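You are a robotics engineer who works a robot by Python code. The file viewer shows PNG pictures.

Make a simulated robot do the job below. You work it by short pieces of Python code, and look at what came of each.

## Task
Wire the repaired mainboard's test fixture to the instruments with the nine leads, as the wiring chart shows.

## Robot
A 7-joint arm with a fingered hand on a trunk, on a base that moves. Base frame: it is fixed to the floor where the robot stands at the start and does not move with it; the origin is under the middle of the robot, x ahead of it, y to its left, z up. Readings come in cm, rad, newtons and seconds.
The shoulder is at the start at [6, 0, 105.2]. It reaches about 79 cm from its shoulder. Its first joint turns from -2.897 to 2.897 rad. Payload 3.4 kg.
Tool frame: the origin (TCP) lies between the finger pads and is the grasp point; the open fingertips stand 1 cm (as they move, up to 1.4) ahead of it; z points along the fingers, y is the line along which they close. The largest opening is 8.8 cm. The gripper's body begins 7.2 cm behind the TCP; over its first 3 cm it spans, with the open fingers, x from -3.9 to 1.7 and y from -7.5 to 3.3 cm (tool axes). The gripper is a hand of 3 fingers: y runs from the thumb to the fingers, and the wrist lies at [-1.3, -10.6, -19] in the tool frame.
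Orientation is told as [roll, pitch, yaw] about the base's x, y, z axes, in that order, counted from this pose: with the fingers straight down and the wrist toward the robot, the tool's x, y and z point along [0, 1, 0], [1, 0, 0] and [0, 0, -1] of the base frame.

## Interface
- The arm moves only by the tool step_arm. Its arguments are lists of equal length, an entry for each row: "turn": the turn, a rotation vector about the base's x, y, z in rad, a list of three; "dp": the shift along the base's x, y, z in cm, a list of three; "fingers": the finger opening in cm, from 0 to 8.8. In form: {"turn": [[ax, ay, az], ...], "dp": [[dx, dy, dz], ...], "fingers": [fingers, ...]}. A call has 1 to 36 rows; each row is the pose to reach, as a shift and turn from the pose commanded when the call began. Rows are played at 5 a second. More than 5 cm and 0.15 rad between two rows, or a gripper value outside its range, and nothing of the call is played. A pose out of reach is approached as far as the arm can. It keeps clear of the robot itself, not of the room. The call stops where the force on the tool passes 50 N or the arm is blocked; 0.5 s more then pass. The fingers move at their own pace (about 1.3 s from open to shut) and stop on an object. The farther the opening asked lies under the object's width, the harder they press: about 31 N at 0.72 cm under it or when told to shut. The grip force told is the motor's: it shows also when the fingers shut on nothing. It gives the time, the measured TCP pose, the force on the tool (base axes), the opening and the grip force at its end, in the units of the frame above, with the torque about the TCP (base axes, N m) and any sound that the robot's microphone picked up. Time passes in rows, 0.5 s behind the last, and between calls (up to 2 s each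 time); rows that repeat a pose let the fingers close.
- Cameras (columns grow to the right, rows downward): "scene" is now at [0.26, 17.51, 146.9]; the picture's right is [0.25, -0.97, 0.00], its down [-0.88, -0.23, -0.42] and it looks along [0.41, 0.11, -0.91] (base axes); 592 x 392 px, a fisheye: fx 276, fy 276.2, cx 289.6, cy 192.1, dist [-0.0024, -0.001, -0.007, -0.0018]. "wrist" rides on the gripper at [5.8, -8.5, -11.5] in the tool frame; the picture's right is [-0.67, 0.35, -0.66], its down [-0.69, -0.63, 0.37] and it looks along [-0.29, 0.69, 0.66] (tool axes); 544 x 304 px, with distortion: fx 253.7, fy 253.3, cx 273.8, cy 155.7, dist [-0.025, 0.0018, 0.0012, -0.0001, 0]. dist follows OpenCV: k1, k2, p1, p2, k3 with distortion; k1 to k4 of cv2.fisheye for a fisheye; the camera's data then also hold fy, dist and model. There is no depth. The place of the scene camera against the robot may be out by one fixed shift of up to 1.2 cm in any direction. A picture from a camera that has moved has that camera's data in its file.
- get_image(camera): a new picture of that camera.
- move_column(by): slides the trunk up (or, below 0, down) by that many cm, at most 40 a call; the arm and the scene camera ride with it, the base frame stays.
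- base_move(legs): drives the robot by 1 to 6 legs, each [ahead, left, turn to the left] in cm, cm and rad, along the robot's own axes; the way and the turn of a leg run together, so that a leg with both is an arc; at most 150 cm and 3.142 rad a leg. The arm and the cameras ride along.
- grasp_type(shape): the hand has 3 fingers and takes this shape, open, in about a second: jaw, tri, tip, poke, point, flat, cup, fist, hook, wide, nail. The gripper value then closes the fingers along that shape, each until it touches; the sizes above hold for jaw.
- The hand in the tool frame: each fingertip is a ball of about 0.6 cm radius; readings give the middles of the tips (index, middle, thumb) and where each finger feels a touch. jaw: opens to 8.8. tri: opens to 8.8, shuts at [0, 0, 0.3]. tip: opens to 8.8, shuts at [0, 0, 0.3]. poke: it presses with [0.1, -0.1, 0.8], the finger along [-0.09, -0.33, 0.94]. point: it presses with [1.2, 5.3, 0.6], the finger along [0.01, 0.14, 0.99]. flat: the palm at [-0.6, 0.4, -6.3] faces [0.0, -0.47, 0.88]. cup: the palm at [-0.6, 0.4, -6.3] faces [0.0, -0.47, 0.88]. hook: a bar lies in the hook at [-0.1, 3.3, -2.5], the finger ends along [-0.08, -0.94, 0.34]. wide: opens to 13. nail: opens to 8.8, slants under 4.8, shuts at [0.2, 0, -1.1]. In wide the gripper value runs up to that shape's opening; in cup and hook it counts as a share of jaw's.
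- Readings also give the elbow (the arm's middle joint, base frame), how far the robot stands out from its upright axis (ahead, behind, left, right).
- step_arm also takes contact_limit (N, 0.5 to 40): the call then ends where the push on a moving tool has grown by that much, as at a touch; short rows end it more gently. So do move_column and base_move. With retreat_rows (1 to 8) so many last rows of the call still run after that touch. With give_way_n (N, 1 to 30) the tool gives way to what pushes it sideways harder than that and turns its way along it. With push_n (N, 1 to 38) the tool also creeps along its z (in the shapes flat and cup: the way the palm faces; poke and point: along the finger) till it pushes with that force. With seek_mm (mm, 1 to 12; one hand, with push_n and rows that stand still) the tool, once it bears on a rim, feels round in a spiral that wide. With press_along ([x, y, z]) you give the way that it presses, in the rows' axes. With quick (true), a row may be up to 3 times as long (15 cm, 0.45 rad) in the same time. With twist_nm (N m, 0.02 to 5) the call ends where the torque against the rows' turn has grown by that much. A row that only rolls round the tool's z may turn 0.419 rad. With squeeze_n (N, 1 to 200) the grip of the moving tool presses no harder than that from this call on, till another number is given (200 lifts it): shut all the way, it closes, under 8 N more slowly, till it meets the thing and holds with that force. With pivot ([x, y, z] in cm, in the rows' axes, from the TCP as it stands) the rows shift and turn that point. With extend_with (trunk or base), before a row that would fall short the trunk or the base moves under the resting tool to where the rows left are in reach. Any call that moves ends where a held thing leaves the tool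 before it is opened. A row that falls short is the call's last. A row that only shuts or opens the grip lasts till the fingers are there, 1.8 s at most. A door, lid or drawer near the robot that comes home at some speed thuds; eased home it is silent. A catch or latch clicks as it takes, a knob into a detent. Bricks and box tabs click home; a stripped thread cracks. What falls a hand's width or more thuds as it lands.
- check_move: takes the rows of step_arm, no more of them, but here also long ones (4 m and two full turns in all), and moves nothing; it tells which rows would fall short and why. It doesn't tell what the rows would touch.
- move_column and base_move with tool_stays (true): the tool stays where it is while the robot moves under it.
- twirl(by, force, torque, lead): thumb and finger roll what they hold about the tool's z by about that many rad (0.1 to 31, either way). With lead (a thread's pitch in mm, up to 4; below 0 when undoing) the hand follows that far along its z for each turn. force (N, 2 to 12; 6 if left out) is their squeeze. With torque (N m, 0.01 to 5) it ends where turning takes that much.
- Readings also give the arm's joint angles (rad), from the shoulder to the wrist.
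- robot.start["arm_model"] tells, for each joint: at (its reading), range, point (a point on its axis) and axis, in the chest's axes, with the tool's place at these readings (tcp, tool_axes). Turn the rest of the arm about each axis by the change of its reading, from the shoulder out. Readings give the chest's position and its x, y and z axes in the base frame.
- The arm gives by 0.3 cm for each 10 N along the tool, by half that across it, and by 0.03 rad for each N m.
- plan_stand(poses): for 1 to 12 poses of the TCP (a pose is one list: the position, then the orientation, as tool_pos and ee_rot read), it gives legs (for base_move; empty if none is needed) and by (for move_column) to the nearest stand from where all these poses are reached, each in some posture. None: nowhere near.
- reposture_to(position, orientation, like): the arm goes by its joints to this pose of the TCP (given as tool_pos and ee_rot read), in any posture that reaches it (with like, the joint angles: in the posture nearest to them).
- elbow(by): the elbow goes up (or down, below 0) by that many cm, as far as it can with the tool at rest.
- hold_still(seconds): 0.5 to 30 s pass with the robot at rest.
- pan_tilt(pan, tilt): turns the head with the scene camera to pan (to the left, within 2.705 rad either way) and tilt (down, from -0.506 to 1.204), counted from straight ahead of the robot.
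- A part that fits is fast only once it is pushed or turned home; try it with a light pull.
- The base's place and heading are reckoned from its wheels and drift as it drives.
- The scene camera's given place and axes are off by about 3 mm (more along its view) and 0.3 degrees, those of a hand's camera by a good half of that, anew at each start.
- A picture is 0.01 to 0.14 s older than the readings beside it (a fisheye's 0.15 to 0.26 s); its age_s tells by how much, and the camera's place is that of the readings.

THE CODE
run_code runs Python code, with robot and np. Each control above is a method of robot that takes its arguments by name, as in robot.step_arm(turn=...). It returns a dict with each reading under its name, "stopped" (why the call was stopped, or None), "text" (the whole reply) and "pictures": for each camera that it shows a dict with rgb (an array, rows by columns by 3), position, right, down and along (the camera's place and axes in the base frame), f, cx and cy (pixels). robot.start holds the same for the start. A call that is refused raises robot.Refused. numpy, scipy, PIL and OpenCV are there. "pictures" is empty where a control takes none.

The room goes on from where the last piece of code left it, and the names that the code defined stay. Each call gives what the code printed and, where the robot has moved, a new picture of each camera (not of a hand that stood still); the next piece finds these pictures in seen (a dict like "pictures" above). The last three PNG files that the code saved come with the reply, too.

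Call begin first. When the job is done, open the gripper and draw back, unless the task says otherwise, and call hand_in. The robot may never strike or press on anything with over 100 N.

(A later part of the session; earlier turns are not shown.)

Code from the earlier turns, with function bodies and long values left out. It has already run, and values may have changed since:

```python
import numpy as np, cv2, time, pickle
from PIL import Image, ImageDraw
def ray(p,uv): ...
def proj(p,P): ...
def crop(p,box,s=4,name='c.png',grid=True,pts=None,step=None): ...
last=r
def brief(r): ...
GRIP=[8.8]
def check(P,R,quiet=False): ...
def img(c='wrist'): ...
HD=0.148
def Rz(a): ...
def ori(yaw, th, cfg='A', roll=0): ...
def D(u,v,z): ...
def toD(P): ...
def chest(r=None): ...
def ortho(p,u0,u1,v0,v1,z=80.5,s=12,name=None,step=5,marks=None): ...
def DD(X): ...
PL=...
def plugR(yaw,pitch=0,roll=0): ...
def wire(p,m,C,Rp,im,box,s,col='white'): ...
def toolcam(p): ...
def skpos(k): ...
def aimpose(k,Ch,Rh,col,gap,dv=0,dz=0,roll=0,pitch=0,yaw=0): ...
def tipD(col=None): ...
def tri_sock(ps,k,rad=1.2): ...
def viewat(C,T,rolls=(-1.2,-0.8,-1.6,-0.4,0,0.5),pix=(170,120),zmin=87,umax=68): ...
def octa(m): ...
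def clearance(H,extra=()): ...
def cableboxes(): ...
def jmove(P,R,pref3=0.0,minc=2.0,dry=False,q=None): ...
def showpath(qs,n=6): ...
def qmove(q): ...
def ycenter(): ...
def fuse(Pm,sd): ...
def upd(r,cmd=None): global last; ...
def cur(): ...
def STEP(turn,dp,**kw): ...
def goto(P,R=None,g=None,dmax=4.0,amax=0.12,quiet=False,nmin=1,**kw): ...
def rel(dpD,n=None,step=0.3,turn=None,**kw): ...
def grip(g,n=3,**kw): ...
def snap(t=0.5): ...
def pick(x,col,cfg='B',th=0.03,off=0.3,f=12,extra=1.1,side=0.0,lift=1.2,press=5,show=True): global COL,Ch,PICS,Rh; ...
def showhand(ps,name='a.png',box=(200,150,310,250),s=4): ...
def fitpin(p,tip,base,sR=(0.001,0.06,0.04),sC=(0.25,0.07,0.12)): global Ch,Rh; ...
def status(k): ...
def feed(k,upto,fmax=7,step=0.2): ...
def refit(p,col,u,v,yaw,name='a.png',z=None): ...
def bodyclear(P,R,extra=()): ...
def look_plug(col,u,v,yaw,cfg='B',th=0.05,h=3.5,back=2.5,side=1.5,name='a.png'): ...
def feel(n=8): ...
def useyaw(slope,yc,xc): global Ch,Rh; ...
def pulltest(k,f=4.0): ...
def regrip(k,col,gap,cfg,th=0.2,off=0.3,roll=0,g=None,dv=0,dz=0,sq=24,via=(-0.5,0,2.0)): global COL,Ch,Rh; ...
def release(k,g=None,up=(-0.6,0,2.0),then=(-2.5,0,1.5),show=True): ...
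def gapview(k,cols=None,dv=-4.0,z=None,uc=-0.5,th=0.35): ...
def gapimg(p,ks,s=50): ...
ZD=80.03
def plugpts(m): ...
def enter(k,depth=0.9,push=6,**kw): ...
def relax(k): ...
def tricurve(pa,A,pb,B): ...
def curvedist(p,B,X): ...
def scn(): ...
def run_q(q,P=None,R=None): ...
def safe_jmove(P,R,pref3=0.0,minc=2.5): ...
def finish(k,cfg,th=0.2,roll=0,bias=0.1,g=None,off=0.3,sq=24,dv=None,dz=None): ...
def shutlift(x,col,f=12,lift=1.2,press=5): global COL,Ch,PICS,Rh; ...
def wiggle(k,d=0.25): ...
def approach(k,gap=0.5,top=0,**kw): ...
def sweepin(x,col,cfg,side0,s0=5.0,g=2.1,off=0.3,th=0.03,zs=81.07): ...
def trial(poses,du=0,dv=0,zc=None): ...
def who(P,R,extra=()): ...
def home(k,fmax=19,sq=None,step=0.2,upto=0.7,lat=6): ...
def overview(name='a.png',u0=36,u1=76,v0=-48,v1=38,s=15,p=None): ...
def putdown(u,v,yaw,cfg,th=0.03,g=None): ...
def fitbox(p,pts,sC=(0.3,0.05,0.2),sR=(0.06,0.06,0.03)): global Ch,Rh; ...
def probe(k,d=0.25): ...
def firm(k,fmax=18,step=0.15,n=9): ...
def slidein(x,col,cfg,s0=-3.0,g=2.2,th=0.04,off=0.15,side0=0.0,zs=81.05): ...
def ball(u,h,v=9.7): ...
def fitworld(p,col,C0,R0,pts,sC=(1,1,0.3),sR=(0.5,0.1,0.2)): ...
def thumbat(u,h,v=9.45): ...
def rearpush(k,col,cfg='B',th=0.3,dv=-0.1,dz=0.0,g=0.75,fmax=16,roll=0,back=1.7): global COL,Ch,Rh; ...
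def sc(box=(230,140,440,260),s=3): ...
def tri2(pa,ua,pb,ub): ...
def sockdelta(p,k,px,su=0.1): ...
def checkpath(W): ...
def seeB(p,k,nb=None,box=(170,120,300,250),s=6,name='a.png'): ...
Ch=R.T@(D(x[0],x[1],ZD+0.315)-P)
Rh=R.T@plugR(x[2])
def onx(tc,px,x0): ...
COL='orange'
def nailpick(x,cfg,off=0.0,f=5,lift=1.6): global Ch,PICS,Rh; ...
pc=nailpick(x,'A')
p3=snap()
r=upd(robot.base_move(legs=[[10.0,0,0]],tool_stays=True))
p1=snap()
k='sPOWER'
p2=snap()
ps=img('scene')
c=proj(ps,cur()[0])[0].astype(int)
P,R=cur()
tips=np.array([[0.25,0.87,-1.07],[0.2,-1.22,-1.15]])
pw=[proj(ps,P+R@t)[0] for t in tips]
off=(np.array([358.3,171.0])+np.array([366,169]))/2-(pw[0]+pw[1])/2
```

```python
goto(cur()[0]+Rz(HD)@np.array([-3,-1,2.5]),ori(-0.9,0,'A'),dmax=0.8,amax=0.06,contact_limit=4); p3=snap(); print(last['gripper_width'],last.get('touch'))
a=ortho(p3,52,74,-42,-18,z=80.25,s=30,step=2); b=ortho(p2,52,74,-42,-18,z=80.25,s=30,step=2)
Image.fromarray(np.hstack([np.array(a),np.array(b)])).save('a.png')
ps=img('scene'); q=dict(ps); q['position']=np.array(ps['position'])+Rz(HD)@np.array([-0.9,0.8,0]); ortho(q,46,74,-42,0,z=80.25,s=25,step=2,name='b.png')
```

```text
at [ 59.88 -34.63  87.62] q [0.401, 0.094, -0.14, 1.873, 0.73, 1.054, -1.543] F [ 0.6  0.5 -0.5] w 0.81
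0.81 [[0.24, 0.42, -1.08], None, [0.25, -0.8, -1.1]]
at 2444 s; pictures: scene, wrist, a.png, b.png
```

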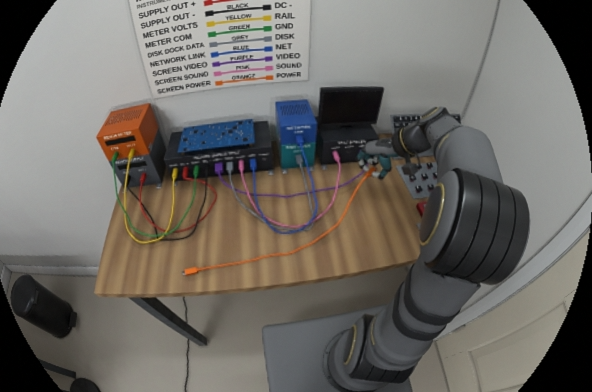

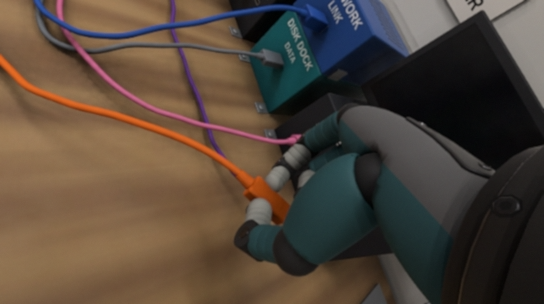

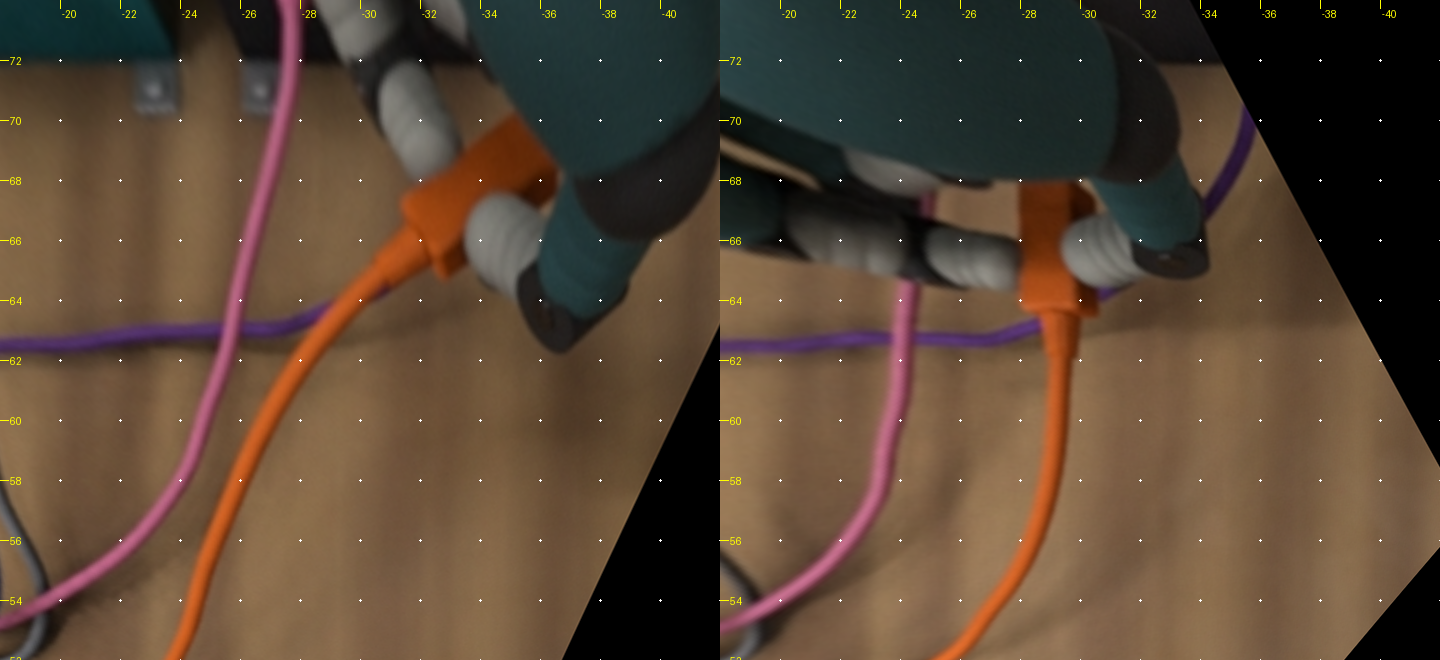

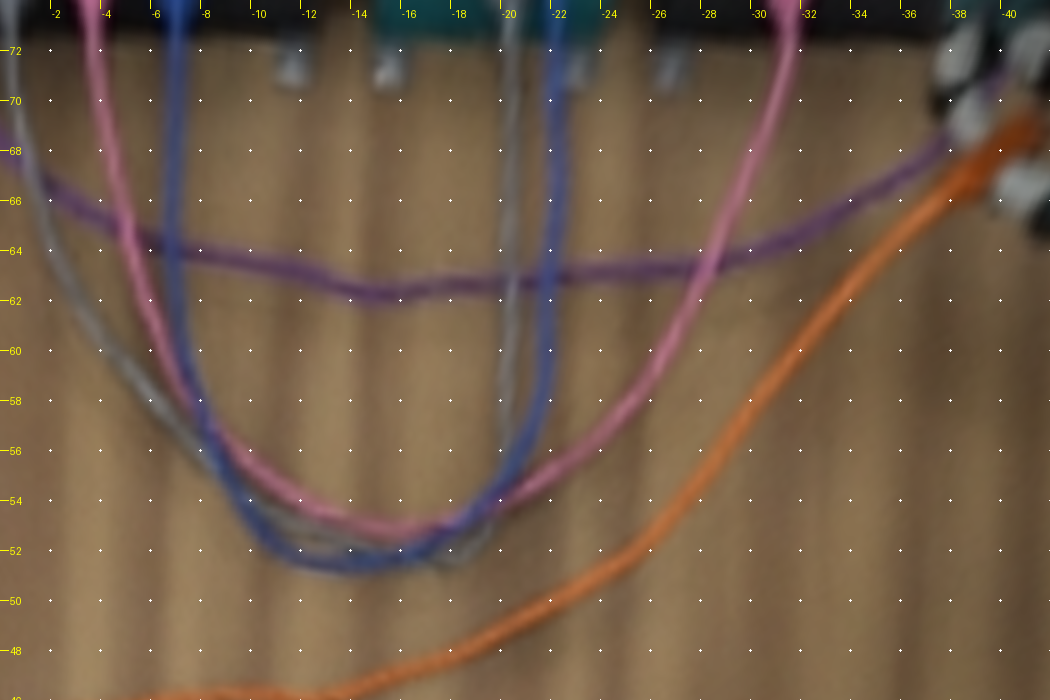

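```python
R=ori(-0.65,0,'A'); goto(D(57.5,-34.5,81.2),R,dmax=0.8,amax=0.06,contact_limit=4); snap()
r=rel([0,0,-1.8],step=0.15,contact_limit=1.5); print(cur()[0][2],r.get('touch'))
grip(2.2,5); p1=snap(); rel([0,0,4],step=0.8,contact_limit=4); 
goto(D(57.5,-34.5,86),R,quiet=True); GRIP[0]=8.0; r=upd(robot.grasp_type(shape='tri')); grip(2.2,5)
x,p=look_plug('orange',57.4,-34.4,-0.65,'A',back=2.0)
```

```text
at [ 57.43 -34.54  81.27] q [0.452, 0.201, -0.136, 1.963, 0.784, 1.086, -1.929] F [-0.1  0.6  0.3] w 0.84
79.56 [[0.19, 0.41, -1.01], None, [0.28, -0.9, -1.12]]
clear 5.6
fit [ 57.245 -34.683  -0.639] 0.029 [0.471, 0.178, -0.155, 1.871, 0.745, 1.154, -1.899]
at 2462 s; pictures: scene, wrist, a.png
```

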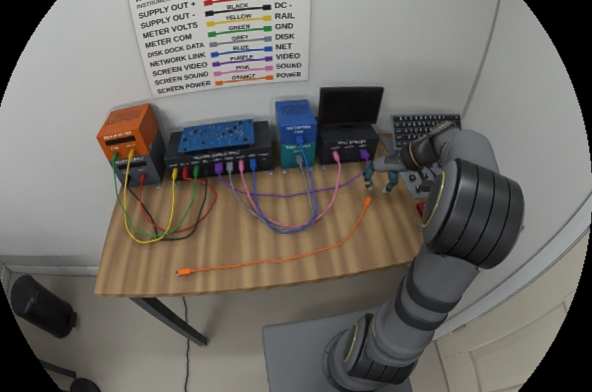

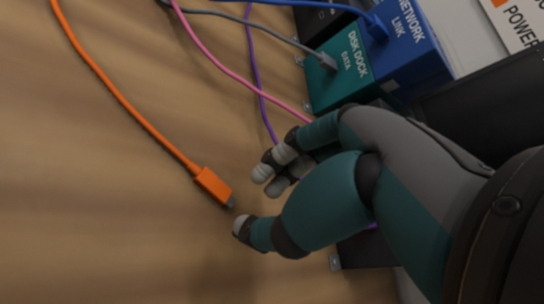

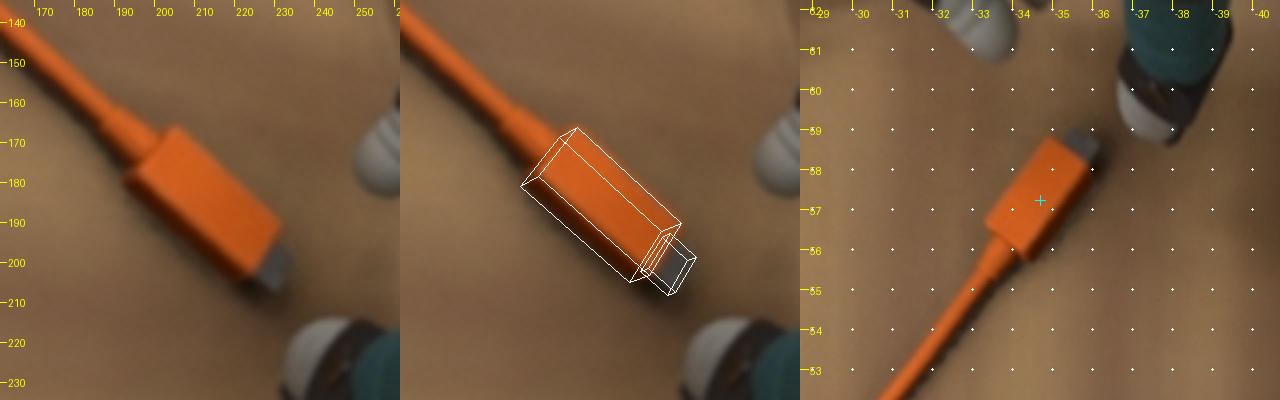

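```python
def straddle(x,cfg,th=0.0,roll=0.02,off=0.1,g=1.9):
    global Ch,Rh
    a=np.array([np.cos(x[2]),np.sin(x[2]),0]); R=ori(x[2],th,cfg,roll if cfg=='A' else -roll)
    P=D(*(np.array([x[0],x[1],81.9])-a*off))
    goto(P+np.array([0,0,1.0]),R,g=g,quiet=True,dmax=2); goto(P,R,quiet=True); snap(); goto(P-np.array([0,0,0.5]),R,quiet=True,nmin=3,contact_limit=3); snap(); goto(P-np.array([0,0,0.5]),R,quiet=True)
    r=rel([0,0,-0.6],step=0.1,contact_limit=2); print('down',round(cur()[0][2],2),r.get('touch'))
    r=grip(g,6,push_n=6,press_along=[0,0,-1]); print('pressed z',r['tool_pos'][2],r.get('mean force'),r.get('touch'),r['fingertips'],r['ee_rot'])
    pa=snap(); P,R=cur(); Ch=R.T@(D(x[0],x[1],ZD+PL[COL]['H']/2)-P); Rh=R.T@plugR(x[2]); print(Ch,last.get('touch'),last['mean force'])
    showhand([pa],'a.png',box=(220,165,300,245),s=8); return pa
pa=straddle(x,'A')
```

```text
down 81.01 [None, None, [0.37, -1.93, 1.01]]
pressed z 80.98 [-0.57, -0.48, 4.8] [None, None, [0.33, -1.95, 1.01]] [[0.76, 1.43, 0.27], [-0.77, 1.55, 0.33], [0.02, -1.6, 0.19]] [-0.001, -0.025, 1.074]
[-0.163  0.178  0.634] [None, None, [0.23, -1.91, 0.98]] [-0.88, -0.9, 5.24]
at 2469 s; pictures: scene, wrist, a.png
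```

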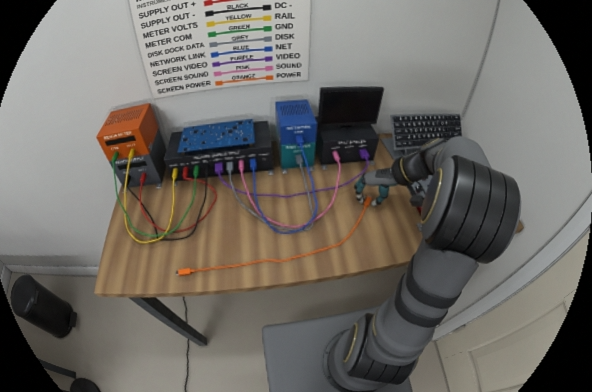

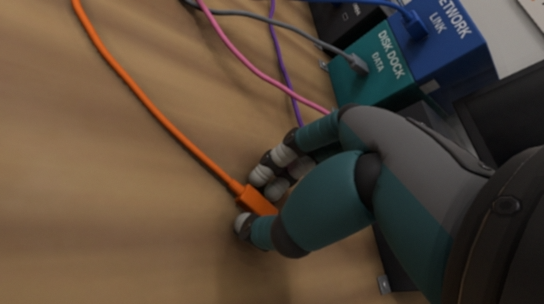

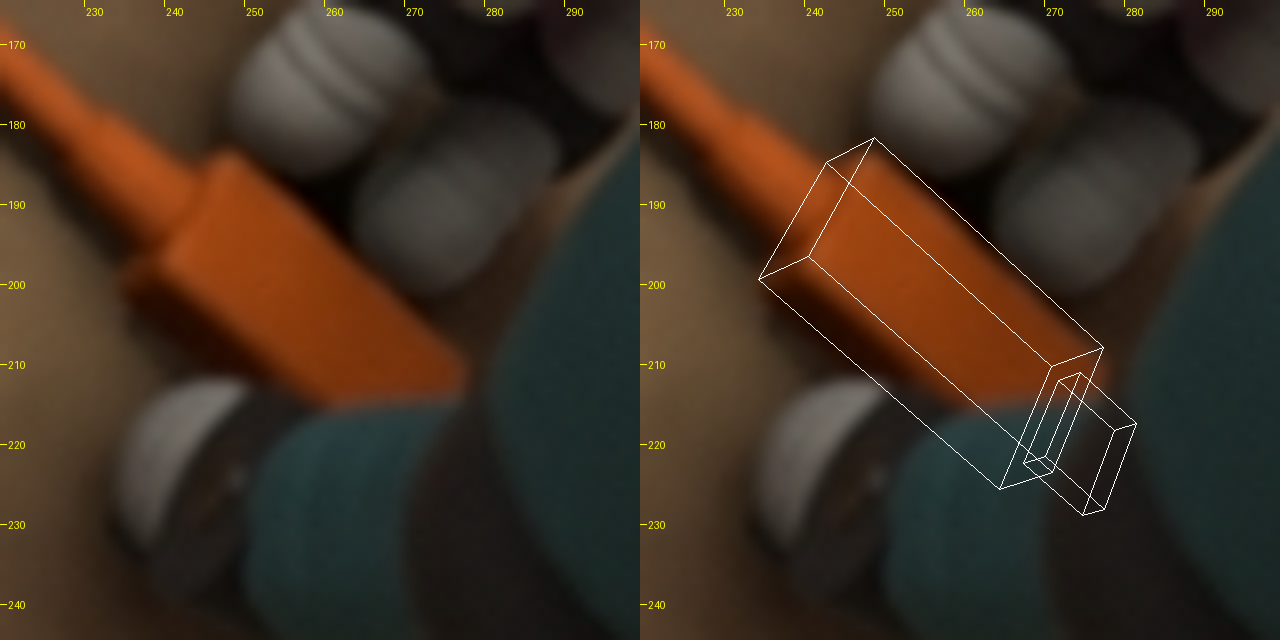

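```python
a=np.array([np.cos(x[2]),np.sin(x[2]),0])
rel([0,0,0.1],n=1); rel([0,0,0],n=2,turn=-0.02*a)
r=grip(1.9,5,push_n=7,press_along=[0,0,-1]); print(r['tool_pos'][2],r.get('mean force'),r.get('touch'),r['ee_rot'])
r=grip(0.0,8,squeeze_n=6,push_n=5,press_along=[0,0,-1]); print('shut',r['tool_pos'][2],r['gripper_width'],r['gripper_force'],r.get('mean force'),r.get('touch'),r['fingertips'])
pb=snap(); print(last['gripper_width'],last.get('touch'))
r=rel([0,0,0.5],step=0.25); pc=snap(); print('lifted',last['gripper_width'],last['gripper_force'],last.get('touch'),last['fingertips'],r['stopped'])
r=rel([0,0,0.6],step=0.3); s=feel(5); pd_=snap(); print('lifted',last['gripper_width'],last['gripper_force'],last.get('touch'),last['fingertips'],r['stopped'])
showhand([pb,pc,pd_],'a.png',box=(220,165,300,245),s=6)
```

```text
80.88 [-0.52, -1.06, 4.85] [[0.72, 1.06, 0.71], None, [0.34, -1.19, 0.75]] [0.002, -0.01, 1.075]
shut 81.09 0.94 6.2 [-0.79, -0.86, 5.66] [[0.63, 0.64, 0.33], [-0.82, 0.71, 0.3], [0.18, -0.98, 0.64]] [[0.66, 1.14, 0.38], [-0.74, 1.09, 0.31], [0.0, -1.17, 0.21]]
0.94 [[0.67, 0.76, 0.25], [-0.76, 0.59, 0.36], [0.15, -0.98, 0.58]]
lifted 0.94 5.7 [[0.66, 0.68, 0.22], [-0.84, 0.75, 0.35], [-0.06, -0.64, 0.34]] [[0.66, 1.14, 0.38], [-0.74, 1.09, 0.31], [0.0, -1.17, 0.21]] None
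feel [[0.7, 0.69, 0.29], [-0.79, 0.69, 0.3], [-0.01, -0.6, 0.29]] dy/dx -0.005 yc 0.04 gap 1.29
lifted 0.91 6.3 [[0.72, 0.62, 0.27], [-0.72, 0.67, 0.33], [-0.06, -0.67, 0.38]] [[0.66, 1.14, 0.38], [-0.74, 1.09, 0.31], [0.0, -1.17, 0.21]] None
at 2480 s; pictures: scene, wrist, a.png
```

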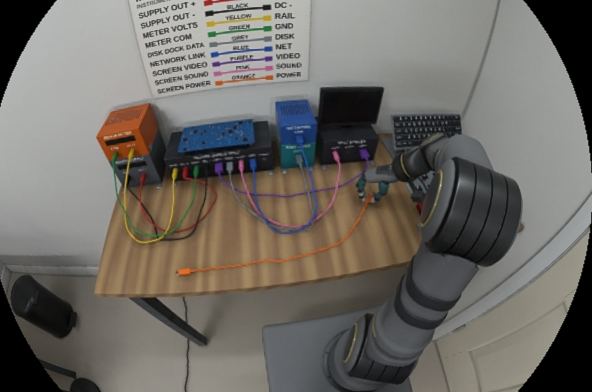

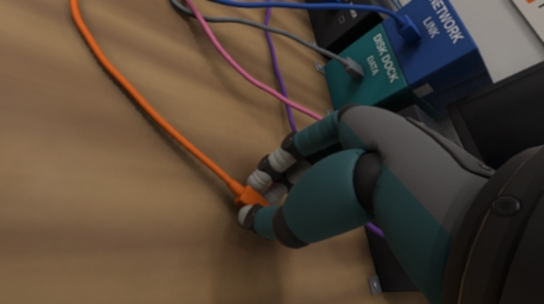

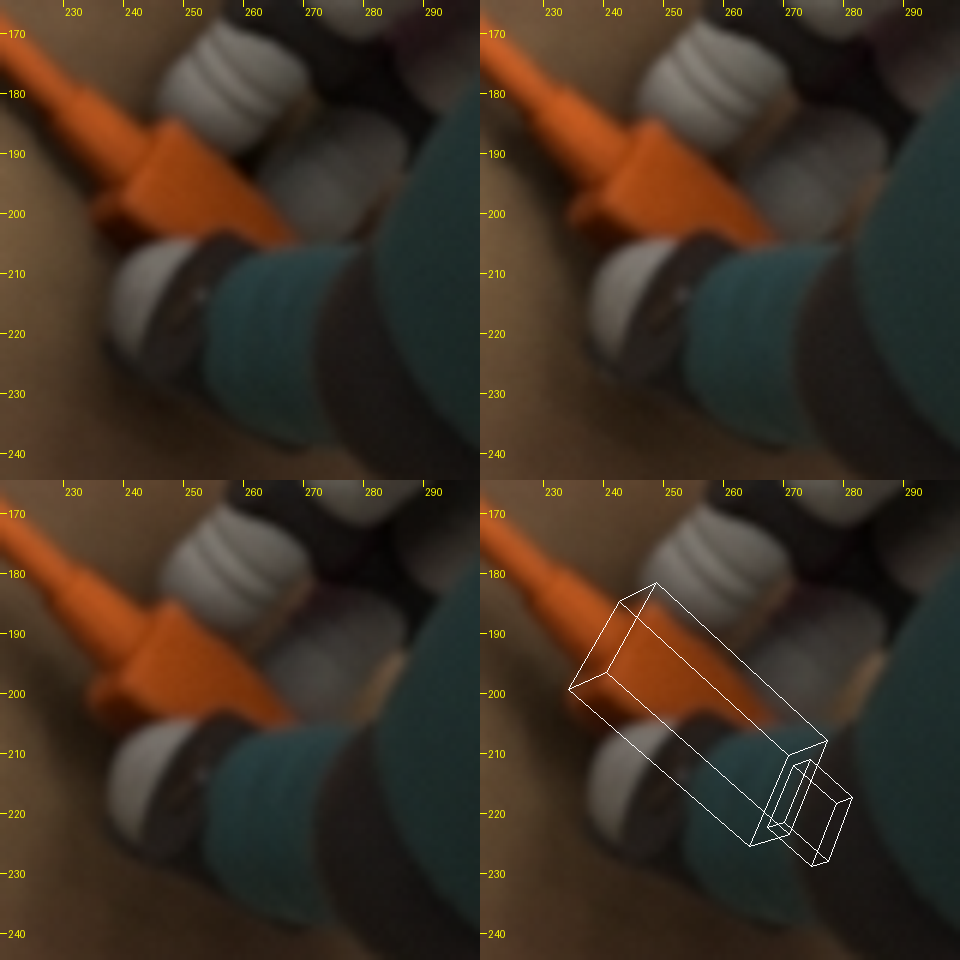

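```python
fitbox(pd_,dict(blu=(248.3,184.2),bru=(239.3,198),brd=(233.5,200.8)),sC=(0.2,0.05,0.05),sR=(0.04,0.03,0.02)); useyaw(*s[:3])
k='sPOWER'
goto(D(59,-34.3,85.5),ori(-0.45,0,'A'),dmax=0.8,amax=0.06,contact_limit=4); print(last['gripper_width'],last.get('touch'))
P,R=aimpose(k,Ch,Rh,COL,4.0,dz=0.8); print(who(*aimpose(k,Ch,Rh,COL,-0.68)))
goto(P,R,dmax=0.8,amax=0.06,contact_limit=4); s=feel(4); p=snap(); print(last['gripper_width'],last.get('touch'))
showhand([p],'a.png',box=(220,165,300,245),s=8)
crop(p,(250,220,370,304),8,'b.png',pts=[proj(p,DD(skpos(k)))[0]])
```

```text
shift [-0.04  -0.062  0.046] turn deg [ 0.79  -0.903  0.033] res [-0.1 -1.1  0.4  0.2  0.2  0.2]
Ch [-0.203  0.116  0.68 ] tip [-2.183  0.129  0.651]
tip in tool [-2.183  0.057  0.651]
at [ 58.97 -34.19  85.5 ] q [0.438, 0.253, -0.11, 1.74, 0.698, 1.302, -1.916] F [-0.2 -0.3  0. ] w 0.91
0.91 [[0.7, 0.68, 0.29], [-0.65, 0.7, 0.31], [0.0, -0.55, 0.31]]
[(-0.2, 5, [-1.3, -10.6, -19.0], [71.8, -44.6, 104.0], 5.0), (0.9, 5, [-3.9, 3.3, -7.2], [74.4, -30.6, 92.3], 0.5), (1.0, 5, [-3.9, -7.5, -7.2], [74.3, -41.4, 92.2], 0.5)]
at [ 65.73 -33.8   85.88] q [0.41, 0.677, -0.024, 1.103, 0.6, 1.662, -2.026] F [ 0.2 -0.2  0.1] w 0.91
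feel [[0.73, 0.7, 0.29], [-0.72, 0.61, 0.31], [-0.02, -0.57, 0.28]] dy/dx 0.066 yc 0.04 gap 1.22
0.91 [[0.64, 0.72, 0.3], [-0.75, 0.63, 0.26], [0.0, -0.56, 0.35]]
at 2488 s; pictures: scene, wrist, a.png, b.png
```

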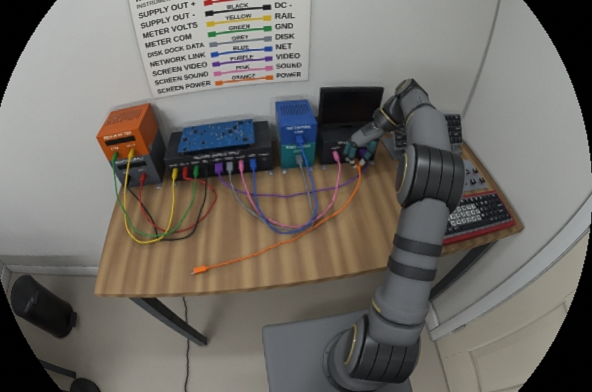

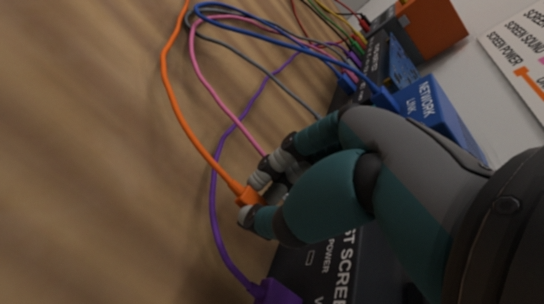

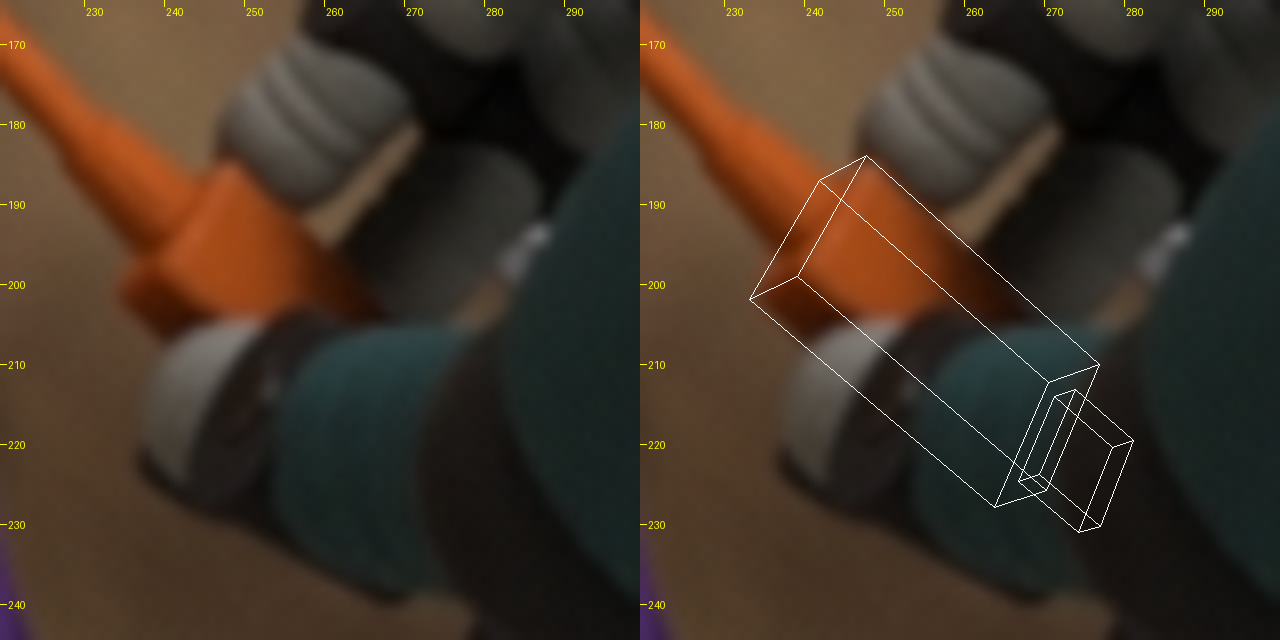

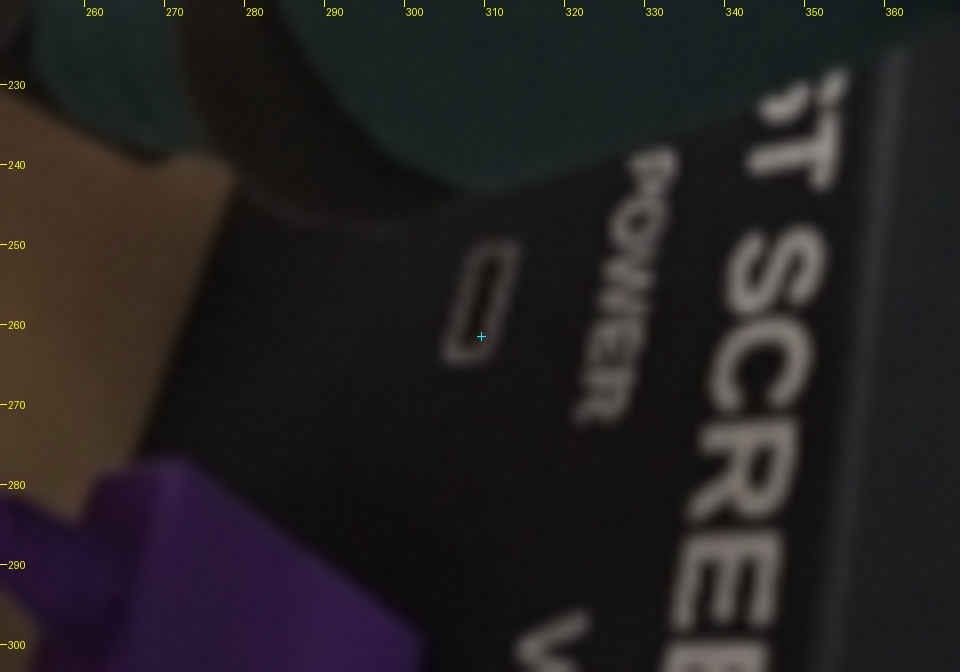

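```python
s=feel(8); useyaw(0.5*(s[0]+0.065),s[1],s[2])
kw=dict(dv=0.1,dz=-0.03,pitch=0.07)
print(who(*aimpose(k,Ch,Rh,COL,-0.5,**kw)))
p=approach(k,gap=0.5,top=0.5,**kw)
for i in range(8):
    r=rel([0.12,0,0],n=2,contact_limit=4); t,F=status(k)
    if r['stopped'] or -F[0]>2.5 or t[0]>0.45: break
p=snap(); im=crop(p,(210,160,330,280),7,None,pts=[proj(p,DD(skpos(k)))[0]]); im2=im.copy(); wire(toolcam(p),PL[COL],Ch,Rh,im2,np.array((210,160,330,280)),7)
Image.fromarray(np.clip((np.hstack([np.array(im),np.array(im2)])/255.)**0.7*290,0,255).astype(np.uint8)).save('a.png')
```

```text
feel [[0.71, 0.61, 0.3], [-0.72, 0.6, 0.31], [-0.02, -0.66, 0.29]] dy/dx 0.009 yc -0.02 gap 1.26
tip in tool [-2.182 -0.105  0.651]
[(0.6, 5, [-1.3, -10.6, -19.0], [70.7, -44.3, 103.9], 5.0), (1.4, 5, [-3.9, -7.5, -7.2], [73.9, -41.0, 92.3], 0.5), (1.8, 5, [-3.9, 3.3, -7.2], [73.5, -30.2, 92.4], 0.5)]
  in,left,up [-0.54  0.13  0.  ] F [ 0.2  0.1 -0.1] T [ 0.04 -0.04  0.  ] w 1.0 touch [[0.66, 0.68, 0.28], [-0.72, 0.73, 0.29], [0.01, -0.54, 0.19]]  
  in,left,up [-0.43  0.11  0.02] F [0.1 0.1 0.6] T [-0.03  0.   -0.02] w 1.0 touch [[0.69, 0.76, 0.32], [-0.72, 0.65, 0.3], [0.02, -0.63, 0.15]]  
  in,left,up [-0.28  0.08 -0.02] F [ 0.2 -0.7 -0.6] T [ 0.02 -0.02  0.02] w 1.0 touch [[0.68, 0.72, 0.31], [-0.63, 0.55, 0.27], [-0.04, -0.62, 0.19]]  
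  in,left,up [-0.14  0.06 -0.04] F [-1.  -0.1 -0.6] T [-0.01  0.    0.01] w 1.0 touch [[0.74, 0.75, 0.27], [-0.69, 0.61, 0.29], [-0.05, -0.56, 0.2]]  
  in,left,up [0.03 0.03 0.01] F [-2.8 -1.2  0.5] T [ 0.01 -0.    0.03] w 0.92 touch [[0.72, 0.67, 0.24], [-0.65, 0.68, 0.27], [-0.04, -0.64, 0.34]]
at 2501 s; pictures: scene, wrist, a.png
```

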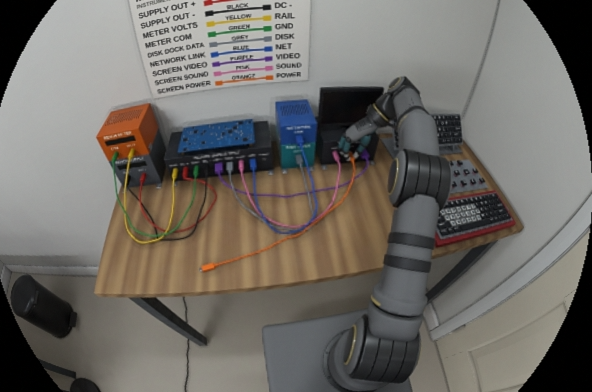

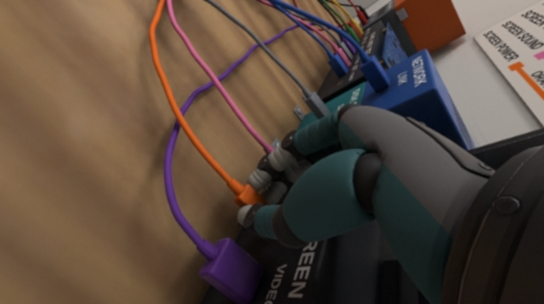

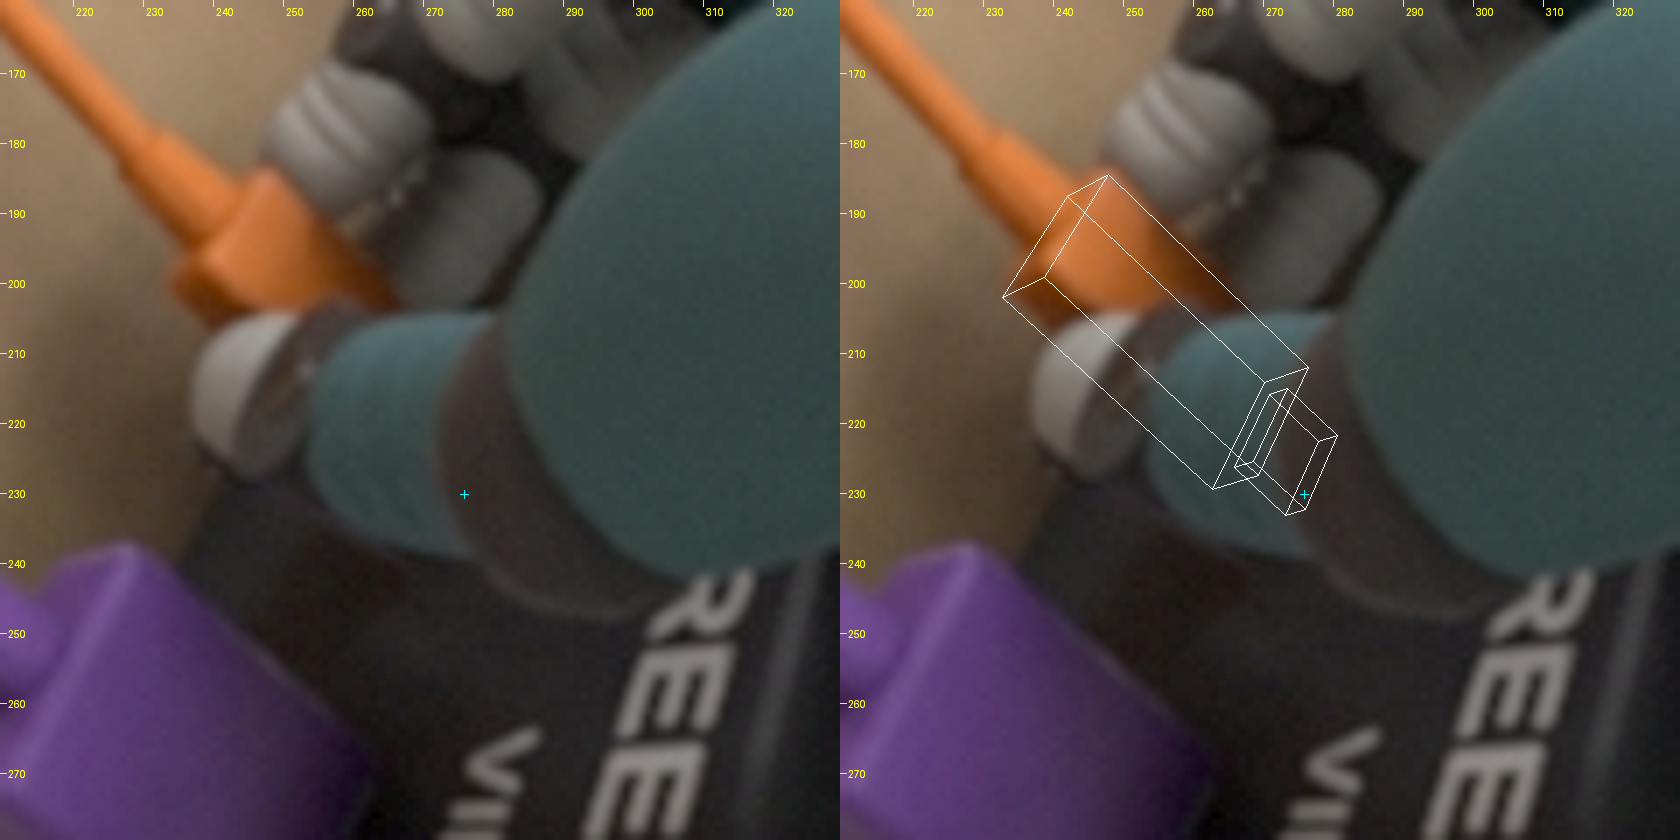

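```python
def mf(t=1.5):
    upd(robot.hold_still(seconds=t)); return status(k)
mf()
def poke_at(dv,dz,kw,fmax=2.5,dmax=0.25,start=-0.3):
    k2=dict(kw); k2.update(dv=dv,dz=dz)
    t=tipD()-skpos(k)
    if t[0]>start+0.05: rel([start-t[0],0,0],n=2)
    P,R=aimpose(k,Ch,Rh,COL,-start,**k2); goto(P,R,quiet=True); snap(); goto(P,R,quiet=True)
    for i in range(10):
        rel([0.1,0,0],n=1); upd(robot.hold_still(seconds=0.5)); t=tipD()-skpos(k); F=np.array(last['mean force'])@Rz(HD)
        if -F[0]>fmax or t[0]>dmax: break
    upd(robot.hold_still(seconds=1.0)); print((dv,dz),i,end=''); return status(k)
t,F=poke_at(-0.08,-0.03,kw)
```

```text
in,left,up [0.05 0.05 0.02] F [-2.7 -0.1  0.2] T [-0.   -0.01 -0.03] w 0.92 touch [[0.71, 0.69, 0.32], [-0.71, 0.61, 0.32], [-0.01, -0.63, 0.31]]  
(-0.08, -0.03) 5  in,left,up [0.03 0.06 0.02] F [-3.2  0.2  0. ] T [ 0.    0.02 -0.01] w 0.95 touch [[0.9, 0.8, 0.36], [-0.62, 0.6, 0.23], [0.02, -0.56, 0.27]]
at 2512 s; pictures: scene, wrist
```

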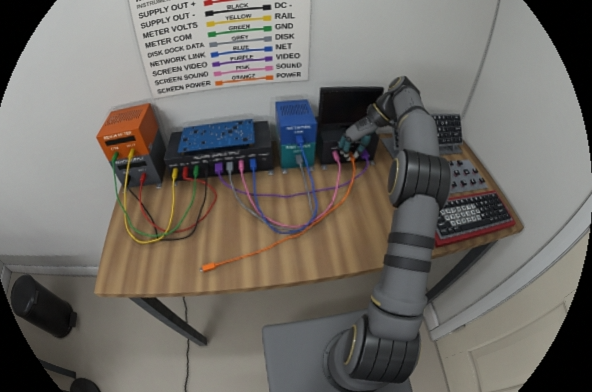

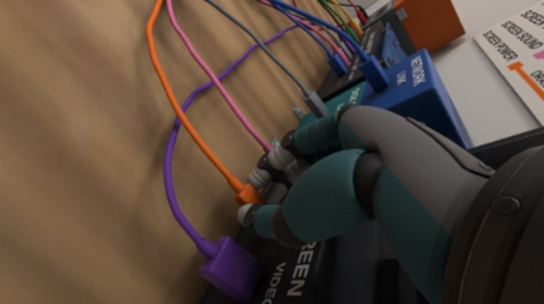

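```python
for dv,dz in ((0.08,-0.2),(0.08,0.15)):
    t,F=poke_at(dv,dz,kw)
    if t[0]>0.15: break
p=snap(); 
def seeA(p,box=(210,160,330,280),s=7,name='a.png'):
    im=crop(p,box,s,None,pts=[proj(p,DD(skpos(k)))[0]]); im2=im.copy(); wire(toolcam(p),PL[COL],Ch,Rh,im2,np.array(box),s)
    Image.fromarray(np.clip((np.hstack([np.array(im),np.array(im2)])/255.)**0.7*290,0,255).astype(np.uint8)).save(name)
seeA(p)
```

```text
(0.08, -0.2) 4  in,left,up [ 0.04  0.   -0.24] F [-2.5  0.1  0.2] T [-0.01  0.01  0.04] w 1.01 touch [[0.66, 0.65, 0.31], [-0.7, 0.66, 0.34], [0.09, -0.6, 0.23]]  
(0.08, 0.15) 3  in,left,up [ 0.05 -0.02  0.23] F [-4.1  0.2  0.2] T [0.02 0.01 0.03] w 1.04 touch [[0.72, 0.65, 0.32], [-0.71, 0.72, 0.34], [0.09, -0.56, 0.23]]
at 2529 s; pictures: scene, wrist, a.png
```

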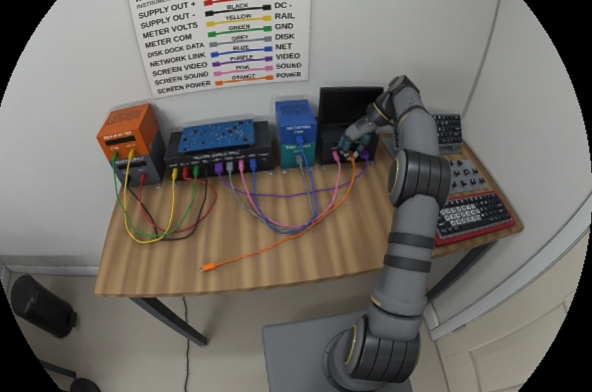

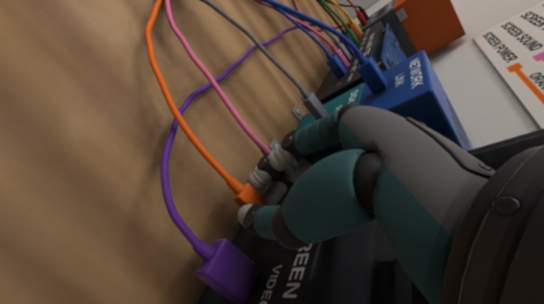

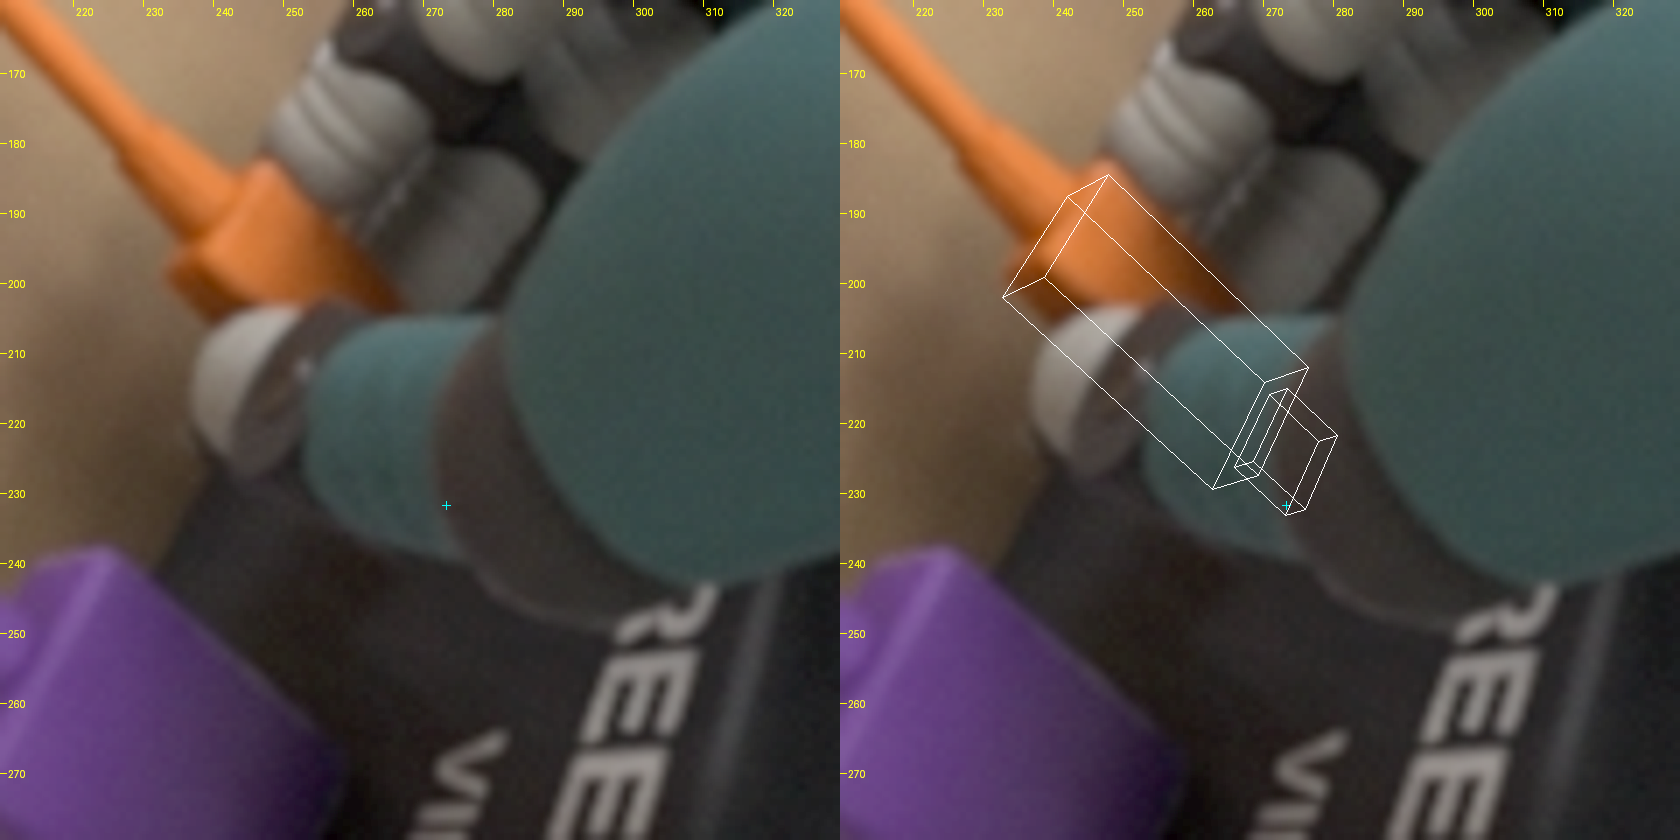

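```python
def poke2(lv,lz,fmax=2.2,dmax=0.28,start=-0.22):
    t=tipD()-skpos(k); rel([start-t[0],0,0],n=2)
    for j in range(3):
        snap(); t=tipD()-skpos(k); e=np.array([start,lv,lz])-t
        if np.abs(e[1:]).max()<0.035: break
        rel(e,n=2)
    for i in range(10):
        t=tipD()-skpos(k); e=np.clip((np.array([lv,lz])-t[1:])*0.5,-0.04,0.04)*(t[0]<0.0)
        rel([0.1,*e],n=1); upd(robot.hold_still(seconds=0.5)); t=tipD()-skpos(k); F=np.array(last['mean force'])@Rz(HD)
        if -F[0]>fmax or t[0]>dmax: break
    snap(1.0); print((lv,lz),i,end=''); return status(k)
for lv,lz in ((0.22,-0.03),(0.38,-0.03)):
    t,F=poke2(lv,lz)
    if t[0]>0.13 or np.hypot(F[1],F[2])>1.0: break
p=snap(); seeA(p)
```

```text
(0.22, -0.03) 3  in,left,up [ 0.05  0.29 -0.01] F [-3.   0.1  0. ] T [ 0.01  0.03 -0.01] w 0.99 touch [[0.82, 0.6, 0.29], [-0.79, 0.73, 0.27], [0.08, -0.66, 0.28]]  
(0.38, -0.03) 3  in,left,up [0.01 0.42 0.1 ] F [-3.1  0.2  0. ] T [-0.04  0.01 -0.02] w 0.99 touch [[0.67, 0.73, 0.3], [-0.71, 0.66, 0.28], [0.04, -0.58, 0.22]]
at 2549 s; pictures: scene, wrist, a.png
```

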